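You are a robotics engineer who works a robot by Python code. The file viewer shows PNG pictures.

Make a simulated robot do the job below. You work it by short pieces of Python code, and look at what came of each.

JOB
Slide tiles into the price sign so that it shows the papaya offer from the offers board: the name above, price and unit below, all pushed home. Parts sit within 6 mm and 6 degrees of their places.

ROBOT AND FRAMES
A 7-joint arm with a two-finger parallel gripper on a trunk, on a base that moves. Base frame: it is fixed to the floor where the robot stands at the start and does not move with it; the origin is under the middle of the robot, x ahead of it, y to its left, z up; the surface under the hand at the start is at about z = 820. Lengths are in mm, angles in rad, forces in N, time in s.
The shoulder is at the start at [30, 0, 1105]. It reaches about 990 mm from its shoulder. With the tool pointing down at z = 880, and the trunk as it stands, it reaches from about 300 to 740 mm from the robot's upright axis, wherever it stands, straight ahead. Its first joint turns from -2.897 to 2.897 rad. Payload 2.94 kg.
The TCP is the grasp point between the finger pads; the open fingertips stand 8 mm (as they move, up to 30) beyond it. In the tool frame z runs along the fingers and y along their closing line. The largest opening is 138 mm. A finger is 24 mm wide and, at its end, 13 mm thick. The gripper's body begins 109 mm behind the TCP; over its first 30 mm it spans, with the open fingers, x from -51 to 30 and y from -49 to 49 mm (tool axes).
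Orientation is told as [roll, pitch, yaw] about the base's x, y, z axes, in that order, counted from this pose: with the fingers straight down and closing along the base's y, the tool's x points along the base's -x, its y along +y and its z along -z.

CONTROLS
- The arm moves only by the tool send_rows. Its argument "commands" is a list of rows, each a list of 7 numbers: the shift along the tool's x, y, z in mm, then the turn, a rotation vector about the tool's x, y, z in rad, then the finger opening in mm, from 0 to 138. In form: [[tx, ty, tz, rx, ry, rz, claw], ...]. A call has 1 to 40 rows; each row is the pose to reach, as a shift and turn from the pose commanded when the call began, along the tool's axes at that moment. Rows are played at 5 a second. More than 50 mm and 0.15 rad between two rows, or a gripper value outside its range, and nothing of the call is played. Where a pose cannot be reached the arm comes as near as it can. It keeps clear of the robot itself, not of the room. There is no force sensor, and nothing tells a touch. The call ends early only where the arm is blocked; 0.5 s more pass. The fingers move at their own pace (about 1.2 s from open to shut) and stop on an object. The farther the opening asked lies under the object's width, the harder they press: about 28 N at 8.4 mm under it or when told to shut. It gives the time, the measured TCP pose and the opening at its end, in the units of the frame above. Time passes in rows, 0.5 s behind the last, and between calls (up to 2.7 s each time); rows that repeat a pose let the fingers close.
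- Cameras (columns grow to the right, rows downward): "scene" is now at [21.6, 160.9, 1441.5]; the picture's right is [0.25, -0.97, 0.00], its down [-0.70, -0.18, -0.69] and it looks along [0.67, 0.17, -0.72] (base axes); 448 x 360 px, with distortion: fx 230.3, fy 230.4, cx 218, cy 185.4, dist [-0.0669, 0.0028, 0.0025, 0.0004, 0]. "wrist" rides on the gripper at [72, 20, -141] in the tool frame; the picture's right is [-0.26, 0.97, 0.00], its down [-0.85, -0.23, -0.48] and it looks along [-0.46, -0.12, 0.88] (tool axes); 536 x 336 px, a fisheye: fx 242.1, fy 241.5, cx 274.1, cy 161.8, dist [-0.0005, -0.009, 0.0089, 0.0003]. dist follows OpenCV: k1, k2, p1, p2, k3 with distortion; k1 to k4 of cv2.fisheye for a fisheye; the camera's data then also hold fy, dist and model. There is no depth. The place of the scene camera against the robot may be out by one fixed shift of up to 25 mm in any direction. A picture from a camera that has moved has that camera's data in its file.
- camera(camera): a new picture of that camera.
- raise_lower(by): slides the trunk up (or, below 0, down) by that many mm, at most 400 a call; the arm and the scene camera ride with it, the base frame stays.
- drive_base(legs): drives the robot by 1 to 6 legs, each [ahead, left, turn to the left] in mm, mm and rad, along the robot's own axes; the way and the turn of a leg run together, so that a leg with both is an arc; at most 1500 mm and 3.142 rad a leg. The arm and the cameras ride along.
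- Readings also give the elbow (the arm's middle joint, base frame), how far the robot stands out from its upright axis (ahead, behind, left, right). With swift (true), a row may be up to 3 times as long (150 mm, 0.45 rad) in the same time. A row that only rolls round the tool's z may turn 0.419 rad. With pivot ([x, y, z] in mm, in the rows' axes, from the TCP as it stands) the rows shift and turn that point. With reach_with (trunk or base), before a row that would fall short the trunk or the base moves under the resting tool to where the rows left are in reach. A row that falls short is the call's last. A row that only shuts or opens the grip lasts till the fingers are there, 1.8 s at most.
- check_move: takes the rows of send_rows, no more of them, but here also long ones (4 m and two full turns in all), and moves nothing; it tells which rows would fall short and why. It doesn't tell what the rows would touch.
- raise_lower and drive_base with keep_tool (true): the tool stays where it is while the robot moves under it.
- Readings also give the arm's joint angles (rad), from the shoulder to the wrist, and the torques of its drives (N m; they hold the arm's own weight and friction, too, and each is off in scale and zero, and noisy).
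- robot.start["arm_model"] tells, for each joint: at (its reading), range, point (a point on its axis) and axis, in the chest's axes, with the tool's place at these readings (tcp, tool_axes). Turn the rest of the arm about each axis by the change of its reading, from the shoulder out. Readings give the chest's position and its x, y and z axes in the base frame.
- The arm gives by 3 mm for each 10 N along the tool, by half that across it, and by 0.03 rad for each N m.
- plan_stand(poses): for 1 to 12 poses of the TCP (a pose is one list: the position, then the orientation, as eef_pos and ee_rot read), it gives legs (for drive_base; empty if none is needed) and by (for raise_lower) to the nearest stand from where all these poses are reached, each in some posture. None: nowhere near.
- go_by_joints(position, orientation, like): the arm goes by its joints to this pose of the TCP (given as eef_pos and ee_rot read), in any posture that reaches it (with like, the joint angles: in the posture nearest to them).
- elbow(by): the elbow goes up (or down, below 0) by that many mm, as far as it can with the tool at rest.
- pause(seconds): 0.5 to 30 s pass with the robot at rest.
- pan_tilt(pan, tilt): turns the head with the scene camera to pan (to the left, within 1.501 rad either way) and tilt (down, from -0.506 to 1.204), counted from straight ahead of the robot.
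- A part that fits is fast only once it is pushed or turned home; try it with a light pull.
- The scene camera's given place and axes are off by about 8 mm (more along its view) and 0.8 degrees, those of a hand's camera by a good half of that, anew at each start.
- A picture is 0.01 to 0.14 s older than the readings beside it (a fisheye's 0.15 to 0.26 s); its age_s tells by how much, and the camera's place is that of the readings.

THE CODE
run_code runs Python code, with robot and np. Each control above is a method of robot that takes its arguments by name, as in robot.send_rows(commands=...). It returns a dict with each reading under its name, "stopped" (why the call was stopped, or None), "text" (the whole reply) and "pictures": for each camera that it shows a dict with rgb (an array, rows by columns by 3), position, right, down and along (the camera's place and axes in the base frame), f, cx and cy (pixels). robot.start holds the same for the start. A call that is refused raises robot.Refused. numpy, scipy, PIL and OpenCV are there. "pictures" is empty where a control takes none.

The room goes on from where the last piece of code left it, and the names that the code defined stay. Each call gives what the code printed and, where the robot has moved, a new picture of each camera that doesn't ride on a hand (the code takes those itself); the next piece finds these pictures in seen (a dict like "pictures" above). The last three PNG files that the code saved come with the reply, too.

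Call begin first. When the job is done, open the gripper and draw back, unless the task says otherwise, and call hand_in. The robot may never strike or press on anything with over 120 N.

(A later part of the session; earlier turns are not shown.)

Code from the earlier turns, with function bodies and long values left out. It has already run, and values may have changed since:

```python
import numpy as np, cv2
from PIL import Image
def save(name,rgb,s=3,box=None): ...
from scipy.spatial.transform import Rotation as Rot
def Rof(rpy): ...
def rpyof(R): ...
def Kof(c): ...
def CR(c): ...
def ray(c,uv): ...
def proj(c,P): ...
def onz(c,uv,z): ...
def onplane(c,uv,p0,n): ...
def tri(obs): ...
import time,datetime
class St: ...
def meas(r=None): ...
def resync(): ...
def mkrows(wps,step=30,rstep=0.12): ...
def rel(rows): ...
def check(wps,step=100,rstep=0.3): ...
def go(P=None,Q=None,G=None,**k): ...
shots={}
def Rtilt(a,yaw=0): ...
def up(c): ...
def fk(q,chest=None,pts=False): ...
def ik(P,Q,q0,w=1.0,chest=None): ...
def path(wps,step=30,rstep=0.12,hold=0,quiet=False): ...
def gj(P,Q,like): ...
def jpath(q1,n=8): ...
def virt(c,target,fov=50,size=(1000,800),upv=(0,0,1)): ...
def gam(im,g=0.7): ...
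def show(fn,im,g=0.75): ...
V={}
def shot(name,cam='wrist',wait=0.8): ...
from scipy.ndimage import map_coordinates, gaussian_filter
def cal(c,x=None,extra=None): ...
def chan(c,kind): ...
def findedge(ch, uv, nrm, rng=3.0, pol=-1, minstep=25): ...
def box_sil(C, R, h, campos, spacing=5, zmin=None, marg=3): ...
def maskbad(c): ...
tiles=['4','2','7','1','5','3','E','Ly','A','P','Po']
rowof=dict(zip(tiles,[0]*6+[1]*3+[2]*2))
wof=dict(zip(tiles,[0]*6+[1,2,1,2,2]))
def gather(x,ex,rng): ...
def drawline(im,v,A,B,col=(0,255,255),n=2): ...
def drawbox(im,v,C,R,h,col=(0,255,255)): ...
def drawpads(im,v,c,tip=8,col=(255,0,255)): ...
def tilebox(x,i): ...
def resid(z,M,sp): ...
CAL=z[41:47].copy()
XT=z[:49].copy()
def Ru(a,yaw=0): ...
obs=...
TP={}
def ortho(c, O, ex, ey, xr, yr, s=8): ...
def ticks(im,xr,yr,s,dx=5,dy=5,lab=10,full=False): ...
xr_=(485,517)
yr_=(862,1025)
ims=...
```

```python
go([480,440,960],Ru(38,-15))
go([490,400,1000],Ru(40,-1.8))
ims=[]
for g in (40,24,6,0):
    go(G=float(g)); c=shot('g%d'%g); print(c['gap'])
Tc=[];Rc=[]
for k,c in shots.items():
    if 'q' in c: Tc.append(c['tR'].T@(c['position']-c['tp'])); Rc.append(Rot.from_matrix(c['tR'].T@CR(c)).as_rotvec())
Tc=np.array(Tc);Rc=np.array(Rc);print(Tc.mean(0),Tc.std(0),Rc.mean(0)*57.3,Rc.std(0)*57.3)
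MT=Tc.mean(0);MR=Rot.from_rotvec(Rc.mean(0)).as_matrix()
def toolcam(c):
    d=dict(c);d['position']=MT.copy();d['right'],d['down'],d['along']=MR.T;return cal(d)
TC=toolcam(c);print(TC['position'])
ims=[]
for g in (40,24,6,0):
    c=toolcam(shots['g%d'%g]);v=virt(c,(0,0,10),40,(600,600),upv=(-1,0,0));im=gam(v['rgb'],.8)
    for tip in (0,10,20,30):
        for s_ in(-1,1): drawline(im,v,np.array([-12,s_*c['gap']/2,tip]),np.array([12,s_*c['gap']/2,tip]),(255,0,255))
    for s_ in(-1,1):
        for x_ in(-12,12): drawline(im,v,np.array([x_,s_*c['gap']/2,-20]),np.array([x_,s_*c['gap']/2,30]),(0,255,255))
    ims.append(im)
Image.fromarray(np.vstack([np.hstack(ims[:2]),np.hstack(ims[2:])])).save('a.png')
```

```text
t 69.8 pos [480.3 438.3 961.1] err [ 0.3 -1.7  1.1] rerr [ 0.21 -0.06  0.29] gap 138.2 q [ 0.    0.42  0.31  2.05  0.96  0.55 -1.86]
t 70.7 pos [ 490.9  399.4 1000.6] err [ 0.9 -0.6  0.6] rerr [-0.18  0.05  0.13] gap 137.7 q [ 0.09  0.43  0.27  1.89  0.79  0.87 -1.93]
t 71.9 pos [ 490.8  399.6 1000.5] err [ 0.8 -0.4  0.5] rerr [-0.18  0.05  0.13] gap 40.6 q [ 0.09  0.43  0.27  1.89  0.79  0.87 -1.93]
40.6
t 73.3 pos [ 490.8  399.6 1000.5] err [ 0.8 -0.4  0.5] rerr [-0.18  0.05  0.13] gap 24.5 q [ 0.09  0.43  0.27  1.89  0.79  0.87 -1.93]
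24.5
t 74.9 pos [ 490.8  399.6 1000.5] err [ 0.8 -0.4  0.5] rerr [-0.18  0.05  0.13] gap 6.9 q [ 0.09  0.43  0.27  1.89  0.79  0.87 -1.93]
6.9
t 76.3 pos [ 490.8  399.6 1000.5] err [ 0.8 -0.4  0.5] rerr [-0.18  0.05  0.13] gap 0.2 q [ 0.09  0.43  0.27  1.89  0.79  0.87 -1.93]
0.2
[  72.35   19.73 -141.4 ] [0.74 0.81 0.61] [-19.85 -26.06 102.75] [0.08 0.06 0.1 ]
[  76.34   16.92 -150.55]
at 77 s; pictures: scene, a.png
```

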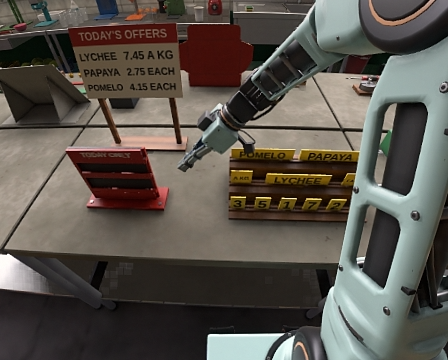

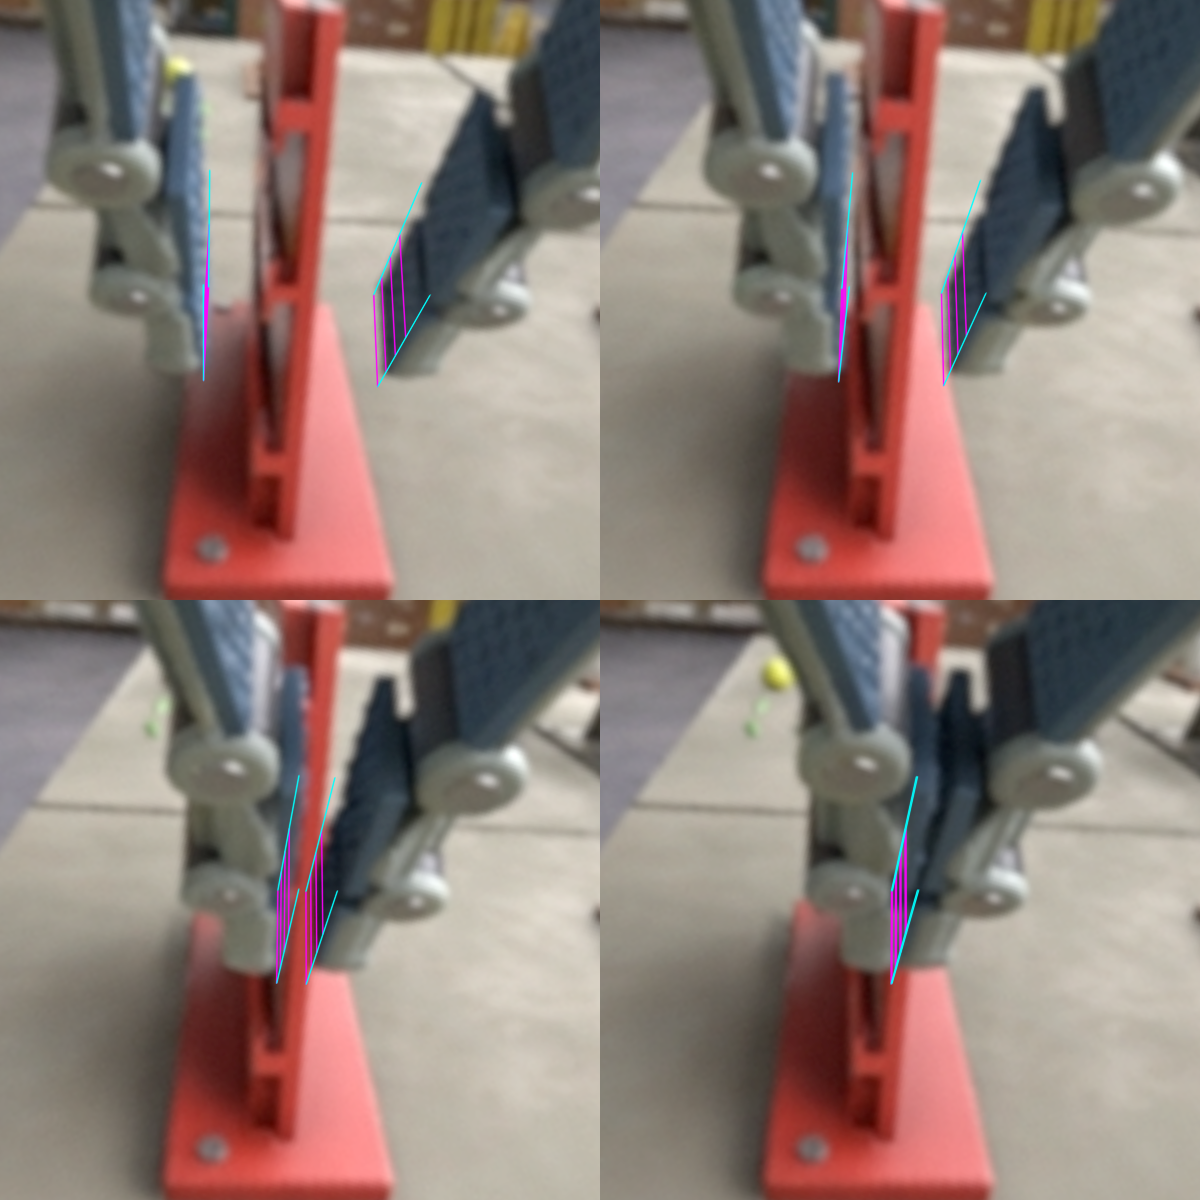

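```python
YAW=-1.8
path([([480,330,1040],Ru(40,YAW),138.),([470,100,1030],None,None)]); shot('u0')
go([465,-100,1000],Ru(45,YAW)); shot('u1')
go([455,-140,955],Ru(45,YAW)); shot('u2')
for k,fn in zip(('u1','u2'),'ab'):
    c=cal(shots[k]);V[k]=v=virt(c,(500,-130,890),70,(1100,900)); im=gam(v['rgb'],.75)
    for i in range(11): drawbox(im,v,*tilebox(XT,i))
    Image.fromarray(im).save(fn+'.png')
show('c.png',V['u2']['rgb'])
```

```text
t 79.9 pos [ 468.2  100.3 1031.1] err [-1.8  0.3  1.1] rerr [-0.12  0.09  0.11] gap 137.8 q [ 0.56  0.46  0.06  1.72  0.6   1.36 -2.29]
t 82.6 pos [ 466.1  -99.9 1000.6] err [1.1 0.1 0.6] rerr [-0.14 -0.24  0.19] gap 137.8 q [ 0.81  0.87 -0.01  1.13  0.54  1.73 -2.45]
t 84.4 pos [ 455.7 -140.2  954.1] err [ 0.7 -0.2 -0.9] rerr [-0.14 -0.2   0.23] gap 137.8 q [ 0.86  1.   -0.02  1.02  0.51  1.74 -2.5 ]
at 85 s; pictures: scene, a.png, b.png, c.png
```

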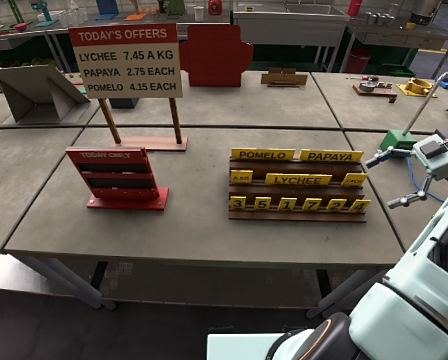

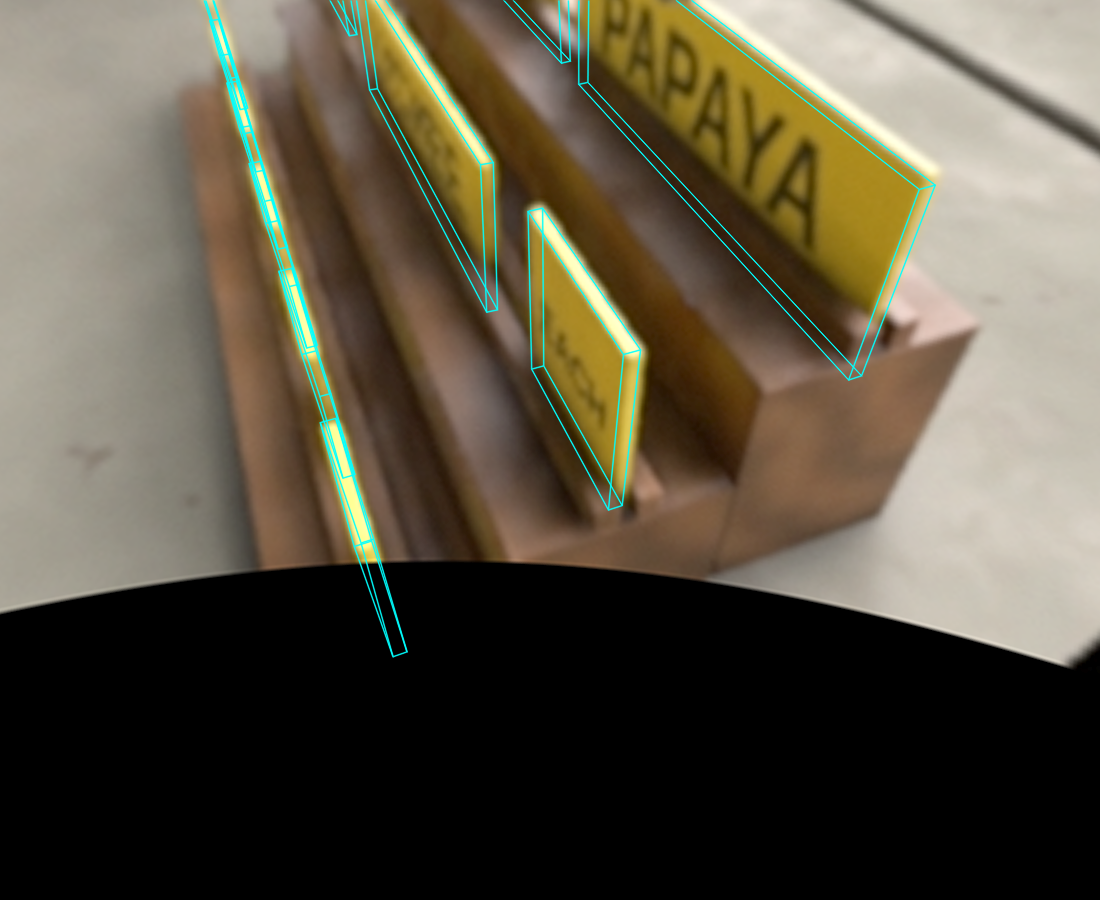

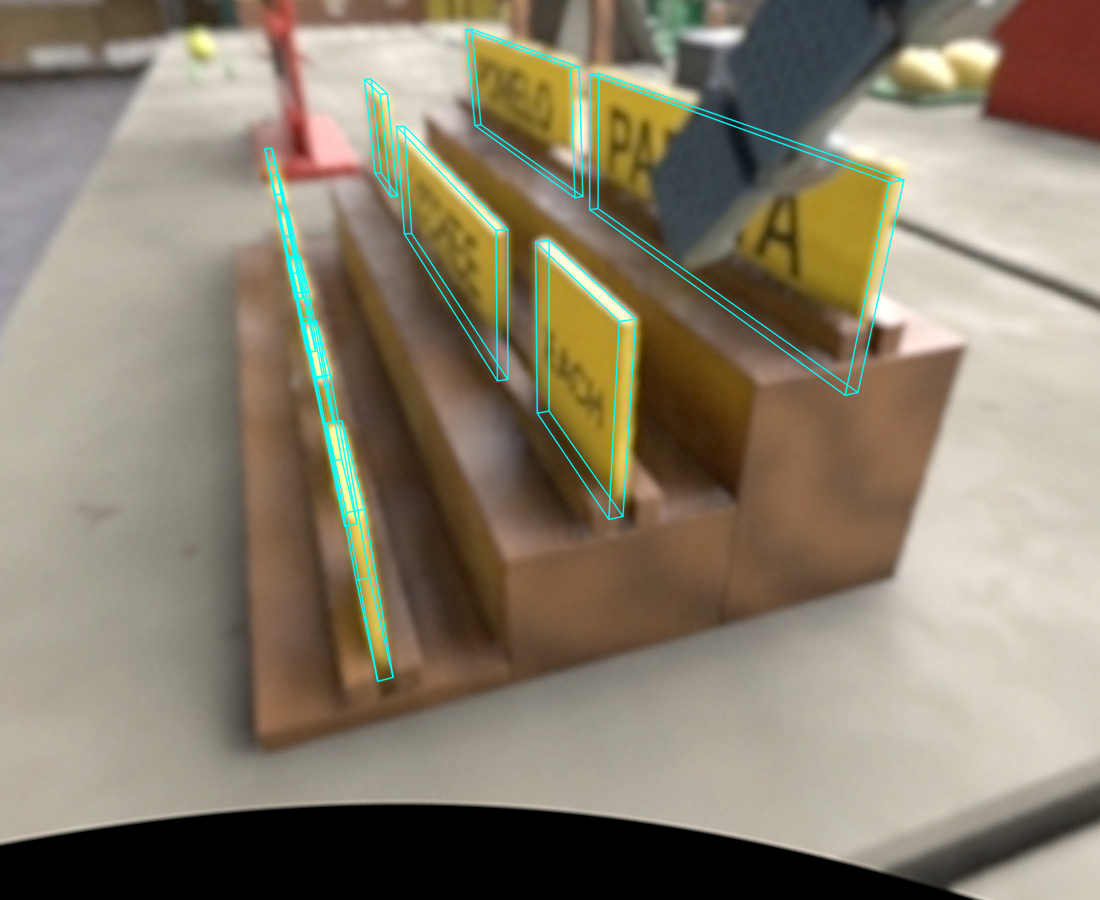

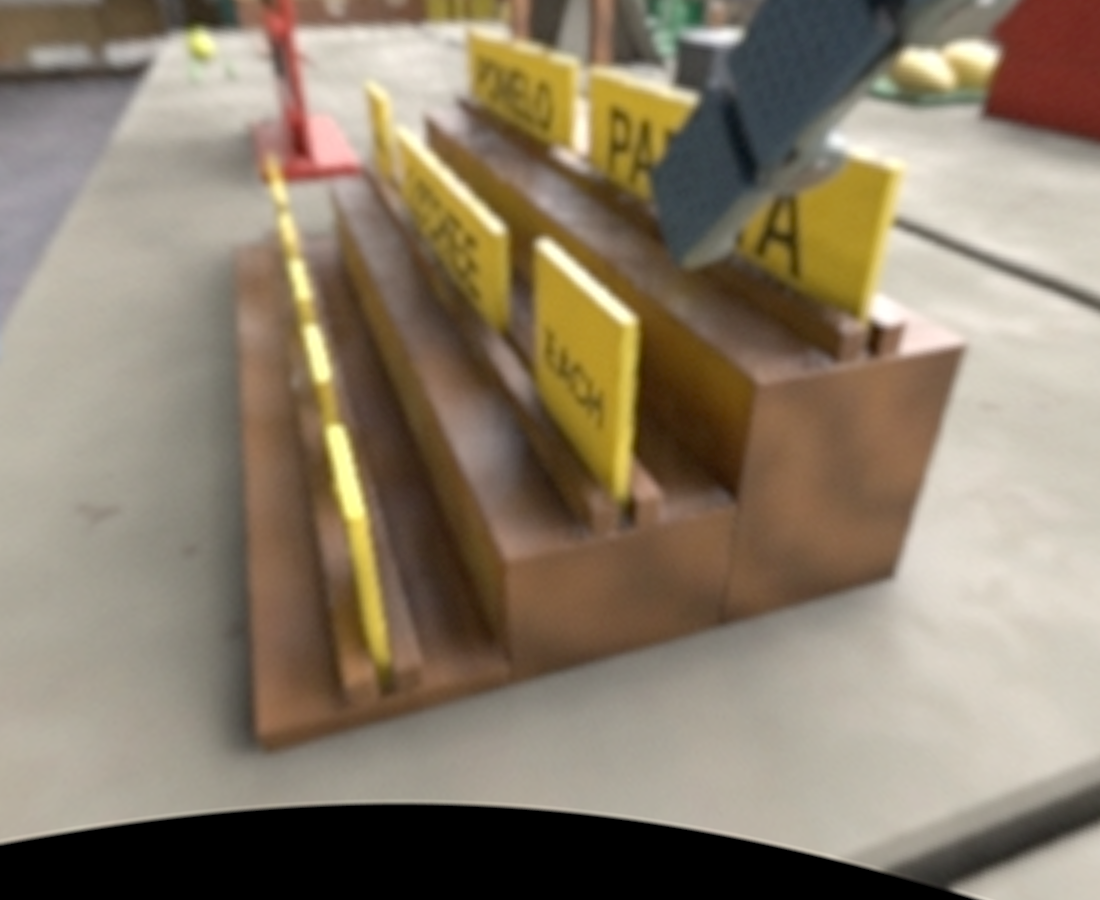

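```python
# static gripper mask (open fingers) from all steady shots
ks=[k for k,c in shots.items() if 'q' in c and c['gap']>130]
print(ks)
stack=np.array([gaussian_filter(shots[k]['rgb'].astype(float),(1,1,0)) for k in ks])
Image.fromarray(cv2.resize(stack.mean(0).astype(np.uint8),None,fx=2,fy=2)).save('a.png')
c=cal(shots['u2']); 
for n,uv in dict(s1FRt=(261,738),s1FRb=(266,751),s2Ft=(506,562),s2Fb=(510,675),s3Ft=(757,386),s3Bt=(965,346),s3Bb=(893,575),r3top=(850,334),r3bot=(846,362),r3btop=(903,324),r2top=(600,511),r2b=(662,497)).items():
    print(n,onplane(V['u2'],uv,(500,-147,0),(0.0314,1,0)))
```

```text
['r2', 'r3', 'r4', 'r5b', 'r6', 'r7', 'm1', 'm2', 'm3', 'm4', 'm5', 'm6', 'm7', 'u0', 'u1', 'u2']
s1FRt [ 410.29 -144.18  826.58]
s1FRb [ 410.52 -144.19  820.88]
s2Ft [ 480.97 -146.4   868.71]
s2Fb [ 480.81 -146.4   824.52]
s3Ft [ 551.48 -148.62  909.29]
s3Bt [ 620.42 -150.78  909.92]
s3Bb [ 620.59 -150.79  822.  ]
r3top [ 578.18 -149.45  920.16]
r3bot [ 578.98 -149.48  911.73]
r3btop [ 595.36 -149.99  920.49]
r2top [ 507.75 -147.24  878.98]
r2b [ 526.26 -147.82  879.1 ]
at 85 s; pictures: a.png
```

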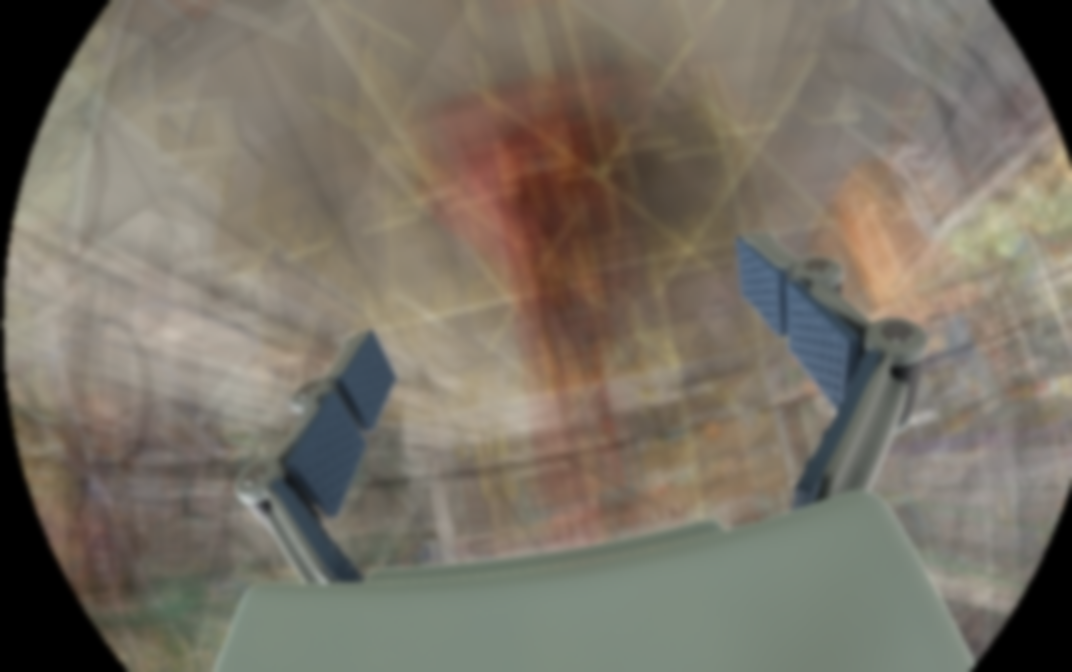

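```python
MK=np.zeros((336,536),np.uint8)
for poly in ([(372,326),(400,378),(335,518),(365,572),(305,588),(232,495),(245,455),(275,452),(290,385),(335,350)],
             [(735,236),(765,230),(800,256),(840,258),(868,315),(925,325),(925,425),(875,495),(793,510),(832,412),(738,292)],
             [(200,672),(243,582),(365,570),(715,517),(870,486),(985,672)]):
    cv2.fillPoly(MK,[np.array(poly)//2],1)
yy,xx=np.mgrid[:336,:536]; MK[np.hypot(xx-274,yy-162)>262]=1
MK=cv2.dilate(MK,np.ones((7,7),np.uint8))>0
MK[:5]=MK[-5:]=True;MK[:,:5]=MK[:,-5:]=True
def Rz(d): return Rot.from_euler('z',d,degrees=True).as_matrix()
PAR=dict(ryaw=-1.81,rx=415.,ry0=-145.,ry1=278.,rd=70.,zt=822.,z1=831.,z2=870.,z3=910.,th=5.8,wd=45.5,wu=64.,wn=198.,hd=61.,hn=51.,
 syaw=-1.8,sx=499.,sy=508.,xb=11.2,xp=4.2,xi=-4.3,xo=-6.7,l0=871.5,l1=881.,l2=889.,m0=937.5,m1=945.5,m2=951.7,m3=959.7,t0=998.3,t1=1006.3,t2=1016.,Lw=212.,Ls=222.,ztop=1040.,xo2=-6.5,
 bx0=-38.,bx1=49.,by0=-22.,by1=238.,bz=836.)
for i,t in enumerate(tiles):
    PAR['x'+t+'_']=0.;PAR['y'+t+'_']=XT[11+i];PAR['l'+t+'_']=0.
for i in range(6):PAR['c%d'%i]=CAL[i]
def model(p):
    boxes=[];segs=[]
    Rr=Rz(p['ryaw']);O=np.array([p['rx'],0,0])
    def addbox(C,R,h,edges=True,tag=''):
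        boxes.append((C,R,h))
        if not edges: return
        for ax in range(3):
            a,b=[i for i in range(3) if i!=ax]
            for sa in(-1,1):
                for sb in(-1,1):
                    u=np.zeros(3);u[a]=sa;u[b]=sb;u1=u.copy();u[ax]=-1;u1[ax]=1
                    if edges=='nobot' and u[2]<0 and u1[2]<0: continue
                    segs.append((C+R@(u*h),C+R@(u1*h),tag))
    def ab(R,O,x,y,z,**k):
        lo=np.array([x[0],y[0],z[0]]);hi=np.array([x[1],y[1],z[1]]);addbox(O+R@((lo+hi)/2),R,(hi-lo)/2,**k)
    zs=[p['z1'],p['z2'],p['z3']];d=p['rd']
    for k in range(3):
        ab(Rr,O,(k*d,(k+1)*d),(p['ry0'],p['ry1']),(p['zt'],zs[k]),edges=False)
        for s_ in(-1,1): ab(Rr,O,sorted(((k+.5)*d+s_*4,(k+.5)*d+s_*10.5)),(p['ry0'],p['ry1']),(zs[k],zs[k]+11.5),edges=False)
        segs.append((O+Rr@[k*d,p['ry0'],zs[k]],O+Rr@[k*d,p['ry1'],zs[k]],'rack'))
        for y_ in(p['ry0'],p['ry1']):
            segs.append((O+Rr@[k*d,y_,zs[k]],O+Rr@[k*d+22,y_,zs[k]],'rack'))
            segs.append((O+Rr@[k*d+48,y_,zs[k]],O+Rr@[k*d+d,y_,zs[k]],'rack'))
            if k: segs.append((O+Rr@[k*d,y_,zs[k]],O+Rr@[k*d,y_,zs[k-1]],'rack'))
    segs.append((O+Rr@[3*d,p['ry0'],zs[2]],O+Rr@[3*d,p['ry1'],zs[2]],'rack'))
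    segs.append((O+Rr@[3*d,p['ry0'],zs[2]],O+Rr@[3*d,p['ry0'],p['zt']],'rack'))
    for t in tiles:
        addbox(*tbox(p,t),edges='nobot',tag='tile')
    Rs=Rz(p['syaw']);S=np.array([p['sx'],p['sy'],0])
    ab(Rs,S,(p['xp'],p['xb']),(0,p['Ls']),(p['bz'],p['ztop']),edges=False)
    for z_ in((p['l0'],p['l1']),(p['m1'],p['m2']),(p['t1'],p['t2'])): ab(Rs,S,(p['xi'],p['xp']),(0,p['Ls']),z_,edges=False)
    for z_ in((p['l0'],p['l2']),(p['m0'],p['m3']),(p['t0'],p['t2'])): ab(Rs,S,(p['xo'],p['xi']),(0,p['Ls']),z_,edges=False)
    def sg(A,B): segs.append((S+Rs@np.array(A,float),S+Rs@np.array(B,float),'sign'))
    sg((p['xb'],0,p['bz']),(p['xb'],0,p['ztop']))
    for a,b in((p['bz'],p['l0']),(p['l1'],p['m1']),(p['m2'],p['t1']),(p['t2'],p['ztop'])): sg((p['xp'],0,a),(p['xp'],0,b))
    for k in('l0','l1','m1','m2','t1','t2'): sg((p['xi'],0,p[k]),(p['xp'],0,p[k]))
    for a,b in(('l1','l2'),('m0','m1'),('m2','m3'),('t0','t1')): sg((p['xi'],0,p[a]),(p['xi'],0,p[b]))
    for a,b in(('l0','l2'),('m0','m3'),('t0','t2')): sg((p['xo'],0,p[a]),(p['xo'],0,p[b]))
    for k in('m0','t0'): sg((p['xo2'],12,p[k]),(p['xo2'],p['Lw'],p[k]))
    sg((p['xo2'],p['Ls'],850),(p['xo2'],p['Ls'],p['ztop']))
    sg((p['xb'],p['Ls'],850),(p['xb'],p['Ls'],p['ztop']))
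    for a,b in(('l2','m0'),('m3','t0')): sg((p['xo2'],p['Lw'],p[a]),(p['xo2'],p['Lw'],p[b]))
    sg((p['bx1'],p['by0'],p['bz']),(p['bx1'],p['by1'],p['bz']))
    sg((p['bx0'],p['by0'],p['bz']),(p['bx0'],p['by1'],p['bz']))
    sg((p['bx0'],p['by1'],p['bz']),(p['bx1'],p['by1'],p['bz']))
    return boxes,segs
def tbox(p,t):
    k=rowof[t];Rr=Rz(p['ryaw']);O=np.array([p['rx'],0,0])
    w=[p['wd'],p['wu'],p['wn']][wof[t]];h=p['hn'] if wof[t]==2 else p['hd']
    R=Rr@Rot.from_euler('y',p['l'+t+'_'],degrees=True).as_matrix()
    B=O+Rr@np.array([(k+.5)*p['rd']+p['x'+t+'_'],p['y'+t+'_'],[p['z1'],p['z2'],p['z3']][k]])
    return B+R[:,2]*h/2,R,np.array([p['th']/2,w/2,h/2])
def visible(cam,P,boxes):
    D=P-cam;L=np.linalg.norm(D,axis=1);D=D/L[:,None];ok=np.ones(len(P),bool)
    for C,R,h in boxes:
        o=R.T@(cam-C);d=D@R;d=np.where(np.abs(d)<1e-9,1e-9,d);h=h-0.02
        t1=(-h-o)/d;t2=(h-o)/d;tn=np.minimum(t1,t2).max(1);tf=np.maximum(t1,t2).min(1)
        ok&=~((tn<tf)&(tn<L-0.3)&(tf>0))
    return ok
def cedge(im,uv,nr,rng,minstep=14):
    s=np.arange(-rng-2,rng+2.01,0.25);tg=np.array([-nr[1],nr[0]])
    pr=np.array([np.mean([map_coordinates(im[k],[uv[1]+s*nr[1]+o*tg[1],uv[0]+s*nr[0]+o*tg[0]],order=1,mode='nearest') for o in(-1,0,1)],0) for k in range(3)])
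    g=np.linalg.norm(np.gradient(gaussian_filter(pr,(0,2.0)),s,axis=1),axis=0)
    pk=[i for i in range(1,len(s)-1) if g[i]>=g[i-1] and g[i]>g[i+1] and abs(s[i])<=rng and g[i]*3>minstep]
    if not pk: return None
    gm=max(g[i] for i in pk);i=min([i for i in pk if g[i]>0.4*gm],key=lambda i:abs(s[i]))
    lo=hi=i
    while lo>0 and g[lo-1]>0.7*g[i] and g[lo-1]<=g[lo]: lo-=1
    while hi<len(s)-1 and g[hi+1]>0.7*g[i] and g[hi+1]<=g[hi]: hi+=1
    w=g[lo:hi+1]-0.7*g[i]; return (w*s[lo:hi+1]).sum()/w.sum()
from scipy.spatial import cKDTree
def measure(c,boxes,segs,rng,mask=None,sp=4.,maxd=450,sep=3.0,marg=2.0):
    mask=MK if mask is None else mask
    im=c['rgb'].astype(float).transpose(2,0,1);S=[]
    for i,(A,B,tag) in enumerate(segs):
        L=np.linalg.norm(B-A);n=max(3,int(L/1.0))
        for t in np.linspace(0,1,n): S.append((i,t,L))
    S=np.array(S);ii=S[:,0].astype(int);A=np.array([s[0] for s in segs])[ii];B=np.array([s[1] for s in segs])[ii]
    P=A+(B-A)*S[:,1:2];ok=visible(c['position'],P,boxes);uv=proj(c,P);uv2=proj(c,P+(B-A)/S[:,2:3])
    S,ii,P,uv,uv2=S[ok],ii[ok],P[ok],uv[ok],uv2[ok]
    tr=cKDTree(uv);out=[];last={}
    for k in range(len(S)):
        u=uv[k]
        if not(0<=u[0]<535 and 0<=u[1]<335) or mask[int(u[1]+.5),int(u[0]+.5)] or np.linalg.norm(P[k]-c['position'])>maxd: continue
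        if min(S[k,1],1-S[k,1])*S[k,2]<marg: continue
        if ii[k] in last and np.linalg.norm(last[ii[k]]-u)<sp: continue
        tg=uv2[k]-u
        if np.linalg.norm(tg)<0.1: continue
        if any(ii[j]!=ii[k] for j in tr.query_ball_point(u,sep)): continue
        tg/=np.linalg.norm(tg);nr=np.array([tg[1],-tg[0]]);last[ii[k]]=u
        o=cedge(im,u,nr,rng)
        if o is not None: out.append((ii[k],S[k,1],*(u+o*nr),*nr))
    return np.array(out).reshape(-1,6)
def segres(c,segs,M):
    ii=M[:,0].astype(int);A=np.array([s[0] for s in segs])[ii];B=np.array([s[1] for s in segs])[ii]
    return ((proj(c,A+(B-A)*M[:,1:2])-M[:,2:4])*M[:,4:6]).sum(1)
keys=[k for k in PAR if k!='xi_'];P0=dict(PAR)
PRI={k:3. for k in keys}
for t in tiles: PRI['x'+t+'_']=.5;PRI['l'+t+'_']=2.
for i in range(6): P0['c%d'%i]=0;PRI['c%d'%i]=.5 if i<3 else 5
PRI['ryaw']=PRI['syaw']=1
EX={k:np.zeros(6) for k in ks}
def bundle(ks,rng,sp):
    global PAR,CAL
    bx,sg=model(PAR);cv=lambda p:np.array([p['c%d'%i] for i in range(6)])
    Ms={k:measure(cal(shots[k],cv(PAR),EX[k]),bx,sg,rng) for k in ks}
    ws={k:min(1,np.sqrt(150/max(len(Ms[k]),1))) for k in ks}
    n=len(keys)
    def rk(k,sg,x,e): return segres(cal(shots[k],x,e),sg,Ms[k])*ws[k]
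    for it in range(3):
        sg0=model(PAR)[1];x=cv(PAR);r0=[rk(k,sg0,x,EX[k]) for k in ks];off=np.cumsum([0]+[len(r) for r in r0]);r=np.concatenate(r0)
        J=np.zeros((len(r),n+6*len(ks)))
        for j,key in enumerate(keys):
            p=dict(PAR);p[key]+=1e-2;s1=model(p)[1];J[:,j]=(np.concatenate([rk(k,s1,cv(p),EX[k]) for k in ks])-r)/1e-2
        for a,k in enumerate(ks):
            for j in range(6):
                e=EX[k].copy();e[j]+=1e-2;J[off[a]:off[a+1],n+6*a+j]=(rk(k,sg0,x,e)-r0[a])/1e-2
        w=1/np.sqrt(1+(r/0.35)**2)/0.4
        pr=np.r_[[PAR[k]-P0[k] for k in keys],np.concatenate([EX[k] for k in ks])];sd=np.r_[[PRI[k] for k in keys],np.tile([.07]*3+[.5]*3,len(ks))/sp]
        H=(J*w[:,None]).T@(J*w[:,None])+np.diag(1/sd**2);d=-np.linalg.solve(H,(J*w[:,None]).T@(r*w)+pr/sd**2)
        for j,key in enumerate(keys):PAR[key]+=d[j]
        for a,k in enumerate(ks):EX[k]=EX[k]+d[n+6*a:n+6*a+6]
    CAL=cv(PAR);print(len(r),'med',np.median(np.abs(r)),CAL,np.sqrt(np.diag(np.linalg.inv(H)))[n-6:n])
t0=time.time()
bundle(ks,3,1);print(time.time()-t0)
bundle(ks,2,1)
print({k:round(float(v),2) for k,v in PAR.items()})
```

```text
4005 med 0.1264541435755276 [ -0.51   0.32   0.36  -2.75  -0.75 -10.18] [0.04 0.06 0.04 0.31 0.49 0.7 ]
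7.297688722610474
3948 med 0.11509829734380525 [-0.53  0.28  0.4  -2.46 -0.93 -9.88] [0.04 0.05 0.04 0.26 0.48 0.56]
{'ryaw': -2.12, 'rx': 414.35, 'ry0': -146.07, 'ry1': 282.53, 'rd': 69.79, 'zt': 822.06, 'z1': 830.4, 'z2': 870.31, 'z3': 910.72, 'th': 5.62, 'wd': 43.8, 'wu': 65.07, 'wn': 200.3, 'hd': 60.34, 'hn': 50.17, 'syaw': -2.46, 'sx': 498.29, 'sy': 508.23, 'xb': 11.11, 'xp': 4.4, 'xi': -3.91, 'xo': -7.18, 'l0': 870.32, 'l1': 879.65, 'l2': 889.01, 'm0': 937.47, 'm1': 944.76, 'm2': 950.86, 'm3': 959.67, 't0': 998.19, 't1': 1005.85, 't2': 1015.52, 'Lw': 212.0, 'Ls': 219.33, 'ztop': 1040.02, 'xo2': -6.01, 'bx0': -39.24, 'bx1': 49.01, 'by0': -21.98, 'by1': 237.37, 'bz': 835.92, 'x4_': 0.03, 'y4_': -119.76, 'l4_': -0.12, 'x2_': -0.1, 'y2_': -44.24, 'l2_': 0.18, 'x7_': -0.26, 'y7_': 30.86, 'l7_': 0.39, 'x1_': -0.01, 'y1_': 105.34, 'l1_': 0.14, 'x5_': 0.01, 'y5_': 180.08, 'l5_': 0.15, 'x3_': 0.02, 'y3_': 255.36, 'l3_': 0.22, 'xE_': 0.35, 'yE_': -109.26, 'lE_': -0.01, 'xLy_': 0.52, 'yLy_': 67.96, 'lLy_': -0.13, 'xA_': 0.52, 'yA_': 242.61, 'lA_': -0.18, 'xP_': 0.11, 'yP_': -46.09, 'lP_': 0.62, 'xPo_': 0.98, 'yPo_': 175.39, 'lPo_': -0.53, 'c0': -0.53, 'c1': 0.28, 'c2': 0.4, 'c3': -2.46, 'c4': -0.93, 'c5': -9.88}
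at 85 s; pictures: none, as the robot has not moved
```

```python
bundle(ks,1.5,1)
print({k:round(float(v),2) for k,v in PAR.items() if not k.endswith('_')})
for k in ks: print(k,EX[k])
def overlay(c,target,fov,size,segs,boxes=None,upv=(0,0,1),g=.8,extra=[]):
    v=virt(c,target,fov,size,upv);im=gam(v['rgb'],g)
    for A,B,tag in segs:
        P=np.linspace(A,B,max(3,int(np.linalg.norm(B-A)/1.5)))
        if boxes is not None: P=P[visible(c['position'],P,boxes)]
        P=P[(P-v['position'])@v['along']>20] if len(P) else P
        if len(P):
            for u in proj(v,P):
                if 0<=u[0]<size[0] and 0<=u[1]<size[1]: cv2.circle(im,(int(u[0]*16),int(u[1]*16)),14,(0,255,255) if tag!='held' else (255,0,255),-1,cv2.LINE_AA,4)
    return im
bx,sg=model(PAR)
Image.fromarray(overlay(cal(shots['u2'],CAL,EX['u2']),(500,-130,890),70,(1100,900),sg,bx)).save('a.png')
Image.fromarray(np.hstack([overlay(cal(shots[k],CAL,EX[k]),(502,530,925),45,(700,1200),sg,bx) for k in('m2','m7')])).save('b.png')
```

```text
3914 med 0.11443250525934531 [-0.53  0.29  0.39 -2.52 -0.99 -9.82] [0.04 0.05 0.04 0.26 0.48 0.56]
{'ryaw': -2.12, 'rx': 414.35, 'ry0': -146.07, 'ry1': 282.62, 'rd': 69.79, 'zt': 822.06, 'z1': 830.37, 'z2': 870.25, 'z3': 910.65, 'th': 5.62, 'wd': 43.79, 'wu': 65.06, 'wn': 200.58, 'hd': 60.33, 'hn': 50.13, 'syaw': -2.45, 'sx': 498.33, 'sy': 508.19, 'xb': 11.09, 'xp': 4.38, 'xi': -3.92, 'xo': -7.21, 'l0': 870.3, 'l1': 879.64, 'l2': 889.0, 'm0': 937.48, 'm1': 944.7, 'm2': 950.82, 'm3': 959.69, 't0': 997.97, 't1': 1005.8, 't2': 1015.47, 'Lw': 212.0, 'Ls': 219.81, 'ztop': 1040.01, 'xo2': -5.86, 'bx0': -39.26, 'bx1': 49.0, 'by0': -22.03, 'by1': 237.55, 'bz': 835.91, 'c0': -0.53, 'c1': 0.29, 'c2': 0.39, 'c3': -2.52, 'c4': -0.99, 'c5': -9.82}
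r2 [ 0.04 -0.01  0.01 -0.02 -0.35  0.33]
r3 [ 0.   -0.01 -0.04 -0.15 -0.28  0.78]
r4 [ 0.02 -0.04 -0.01 -0.55 -0.69  0.05]
r5b [-0.08 -0.03  0.02 -0.08  0.86 -0.1 ]
r6 [ 0.02 -0.    0.04  0.44 -0.14 -0.47]
r7 [ 0.02 -0.03  0.04  0.01 -0.06  0.09]
m1 [-0.02  0.01  0.03  0.29  0.17  0.4 ]
m2 [ 0.06  0.01 -0.01  0.17 -0.89  0.17]
m3 [-0.01  0.05 -0.01  0.17  0.15 -0.22]
m4 [-0.01 -0.01 -0.01 -0.97 -0.13  0.01]
m5 [-0.08  0.02 -0.01  0.24  0.16 -0.03]
m6 [-0.02  0.   -0.01  0.15  0.21 -0.53]
m7 [-0.06 -0.03  0.02  0.19  0.31 -0.08]
u0 [ 0.09  0.07 -0.03 -0.01  0.01 -0.16]
u1 [ 0.02 -0.02 -0.03  0.17  0.33 -0.51]
u2 [-0.01  0.02  0.   -0.08  0.31  0.18]
at 85 s; pictures: a.png, b.png
```

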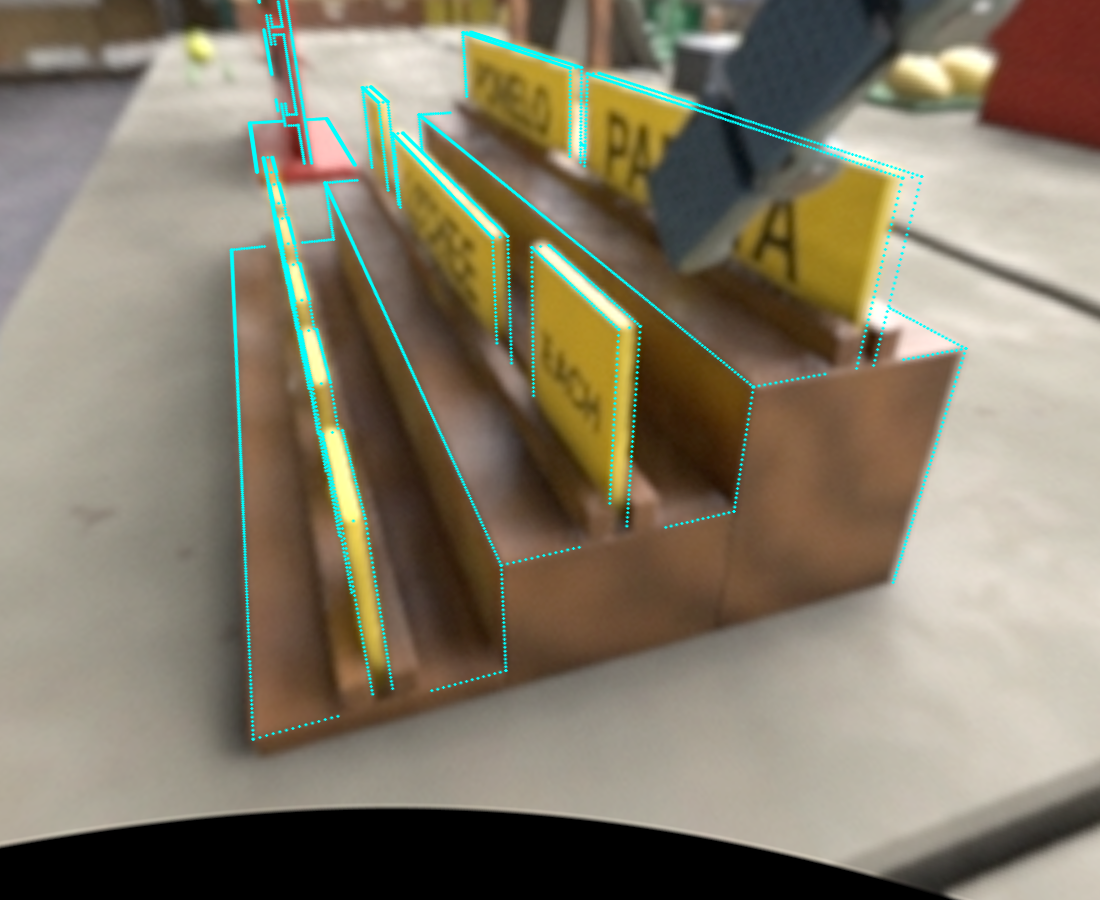

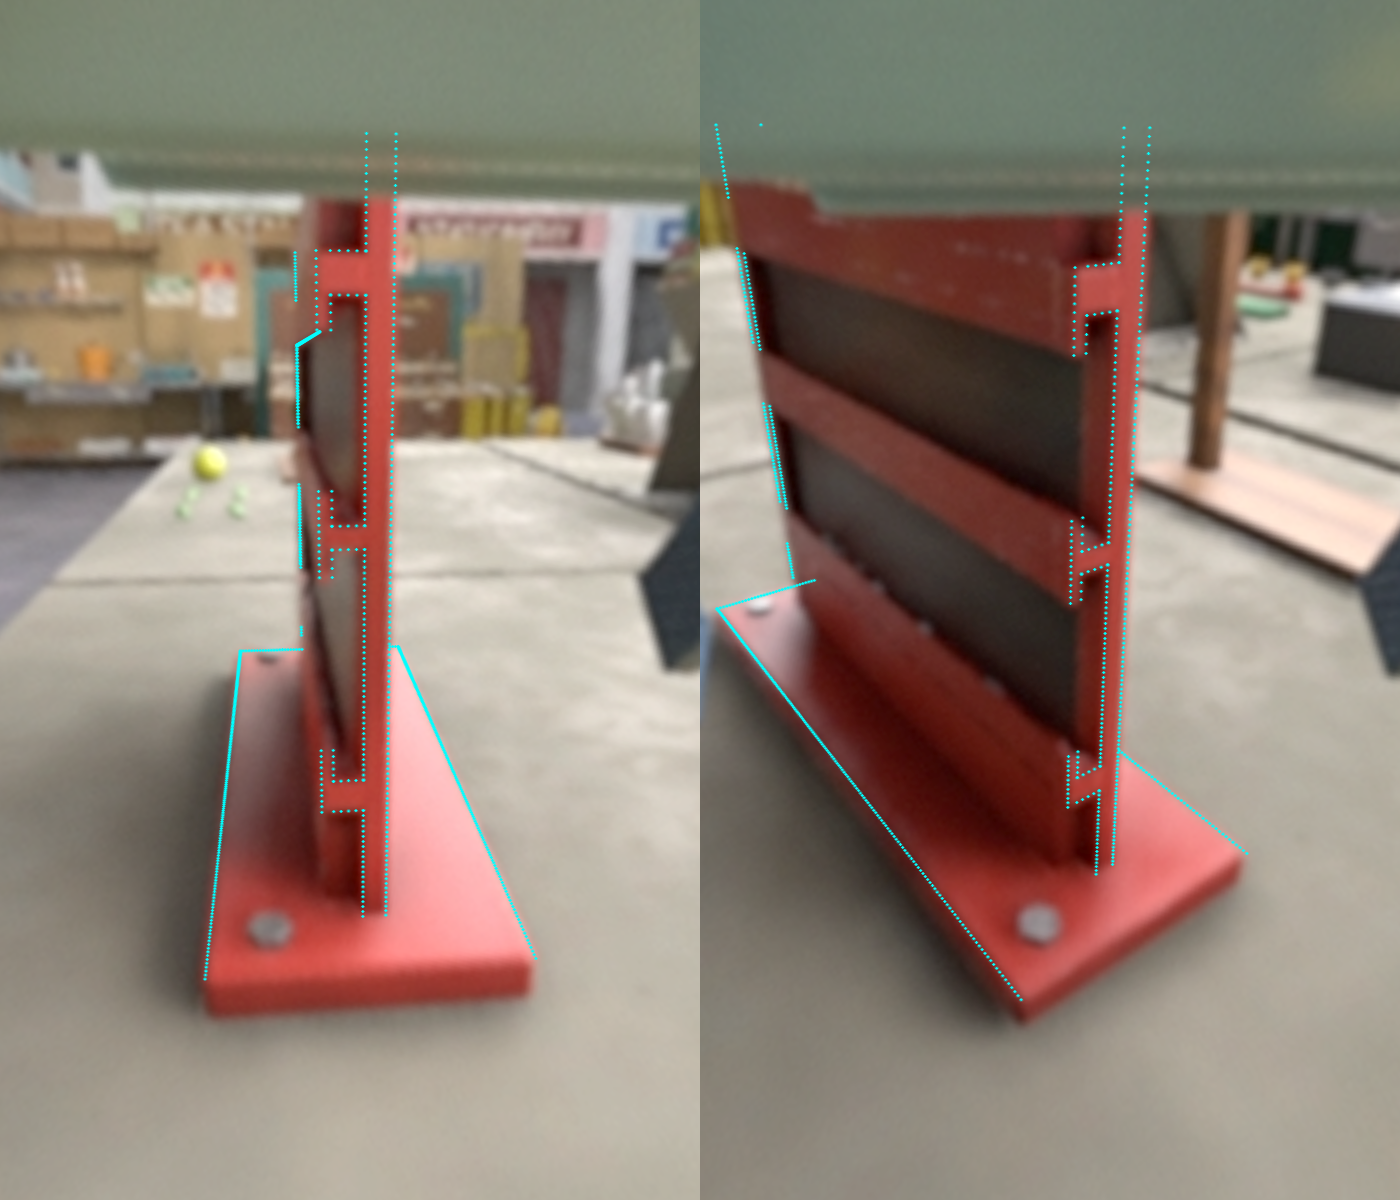

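```python
def SF(X,Y,Z,p=None):
    p=p or PAR; return np.array([p['sx'],p['sy'],0])+Rz(p['syaw'])@np.array([X,Y,Z],float)
def RF(X,Y,Z): return np.array([PAR['rx'],0,0])+Rz(PAR['ryaw'])@np.array([X,Y,Z],float)
Rr=Rz(PAR['ryaw']);Rs=Rz(PAR['syaw'])
xr_=(-70,160);yr_=(900,975)
ims=[ticks(gam(ortho(cal(shots[k],CAL,EX[k]),RF(2.5*PAR['rd']-2.8,0,0),-Rr[:,1],(0,0,1),xr_,yr_,6),.8),xr_,yr_,6,full=True) for k in ('r4','u1','u2')]
Image.fromarray(np.vstack(ims)).save('a.png')
xr_=(-235,15);yr_=(865,1020)
ims=[ticks(gam(ortho(cal(shots[k],CAL,EX[k]),SF(X_,0,0),-Rs[:,1],(0,0,1),xr_,yr_,4),.6),xr_,yr_,4,full=True) for k,X_ in (('m7',-6.5),('m7',3.5))]
Image.fromarray(np.vstack(ims)).save('b.png')
```

```text
at 85 s; pictures: a.png, b.png
```

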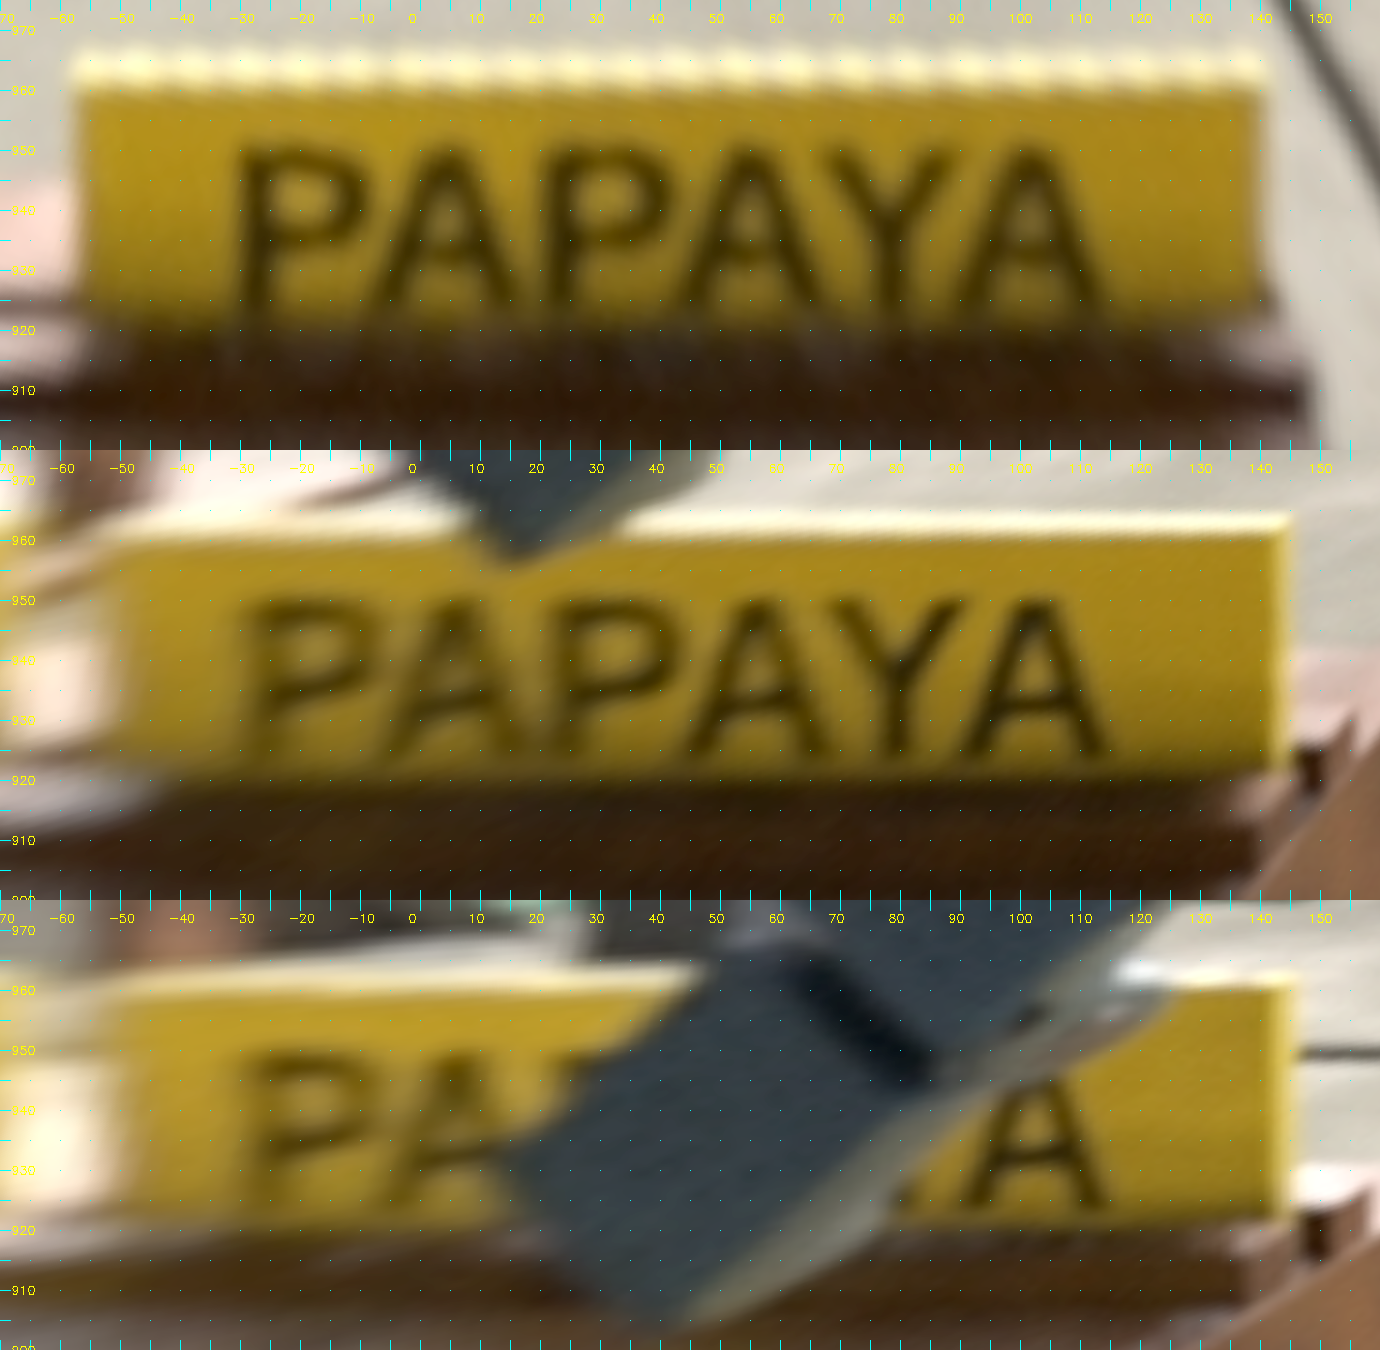

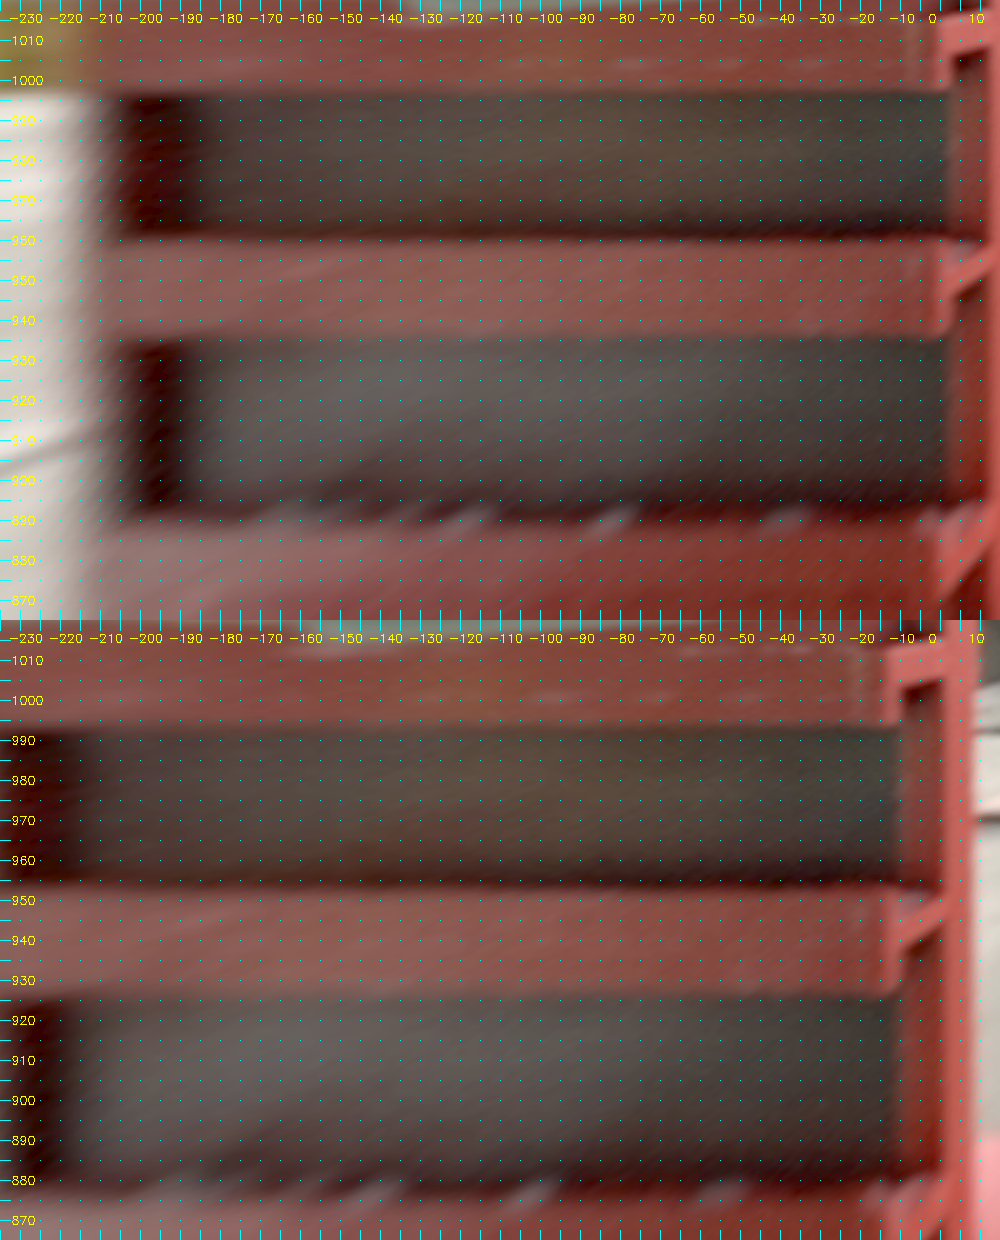

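```python
import inspect
_model0=model
def model(p):
    boxes,segs=_model0(p)
    # lips: thinner box so that their long edges count as visible
    Rs=Rz(p['syaw']);n=len(boxes)
    for i in range(n-3,n):
        C,R,h=boxes[i];w=p['xi']-p['xo2'];boxes[i]=(C+R[:,0]*(h[0]-w/2),R,np.array([w/2,h[1],h[2]]))
    return boxes,segs
PAR.update(wn=197.,yP_=-43.7,yLy_=68.,yPo_=175.,Lw=207.,Ls=215.,xo2=-6.3,lP_=0)
P0.update(wn=197.,yP_=-43.7,yLy_=68.,yPo_=175.,Lw=207.,Ls=215.,xo2=-6.3)
bundle(ks,2,1);bundle(ks,1.5,1)
print({k:round(float(v),2) for k,v in PAR.items()})
bx,sg=model(PAR)
Image.fromarray(overlay(cal(shots['u2'],CAL,EX['u2']),(500,-130,890),70,(1100,900),sg,bx)).save('a.png')
Image.fromarray(np.hstack([overlay(cal(shots[k],CAL,EX[k]),(502,530,925),45,(700,1200),sg,bx) for k in('m6','m7')])).save('b.png')
```

```text
4006 med 0.11430963438657621 [-0.56  0.29  0.4  -2.59 -1.32 -9.64] [0.04 0.05 0.03 0.26 0.47 0.56]
3997 med 0.11318683370396741 [-0.55  0.29  0.4  -2.57 -1.33 -9.64] [0.04 0.05 0.03 0.25 0.47 0.55]
{'ryaw': -2.12, 'rx': 414.31, 'ry0': -145.88, 'ry1': 282.7, 'rd': 69.81, 'zt': 822.04, 'z1': 830.09, 'z2': 869.94, 'z3': 910.32, 'th': 5.59, 'wd': 43.77, 'wu': 64.93, 'wn': 199.35, 'hd': 60.29, 'hn': 49.92, 'syaw': -2.44, 'sx': 498.19, 'sy': 507.98, 'xb': 11.14, 'xp': 4.45, 'xi': -3.79, 'xo': -7.11, 'l0': 870.27, 'l1': 879.58, 'l2': 889.01, 'm0': 936.34, 'm1': 944.5, 'm2': 950.61, 'm3': 959.68, 't0': 997.49, 't1': 1005.55, 't2': 1015.22, 'Lw': 207.0, 'Ls': 216.51, 'ztop': 1040.01, 'xo2': -6.26, 'bx0': -39.1, 'bx1': 48.97, 'by0': -22.0, 'by1': 237.43, 'bz': 835.98, 'x4_': -0.04, 'y4_': -119.57, 'l4_': -0.08, 'x2_': -0.06, 'y2_': -44.53, 'l2_': 0.08, 'x7_': -0.22, 'y7_': 30.62, 'l7_': 0.34, 'x1_': -0.12, 'y1_': 105.26, 'l1_': 0.24, 'x5_': 0.04, 'y5_': 179.98, 'l5_':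 0.14, 'x3_': -0.02, 'y3_': 255.32, 'l3_': 0.26, 'xE_': 0.19, 'yE_': -109.17, 'lE_': 0.1, 'xLy_': 0.14, 'yLy_': 67.94, 'lLy_': 0.34, 'xA_': 0.31, 'yA_': 242.81, 'lA_': 0.02, 'xP_': 0.33, 'yP_': -42.13, 'lP_': 0.57, 'xPo_': 0.99, 'yPo_': 177.04, 'lPo_': -0.34, 'c0': -0.55, 'c1': 0.29, 'c2': 0.4, 'c3': -2.57, 'c4': -1.33, 'c5': -9.64}
at 85 s; pictures: a.png, b.png
```

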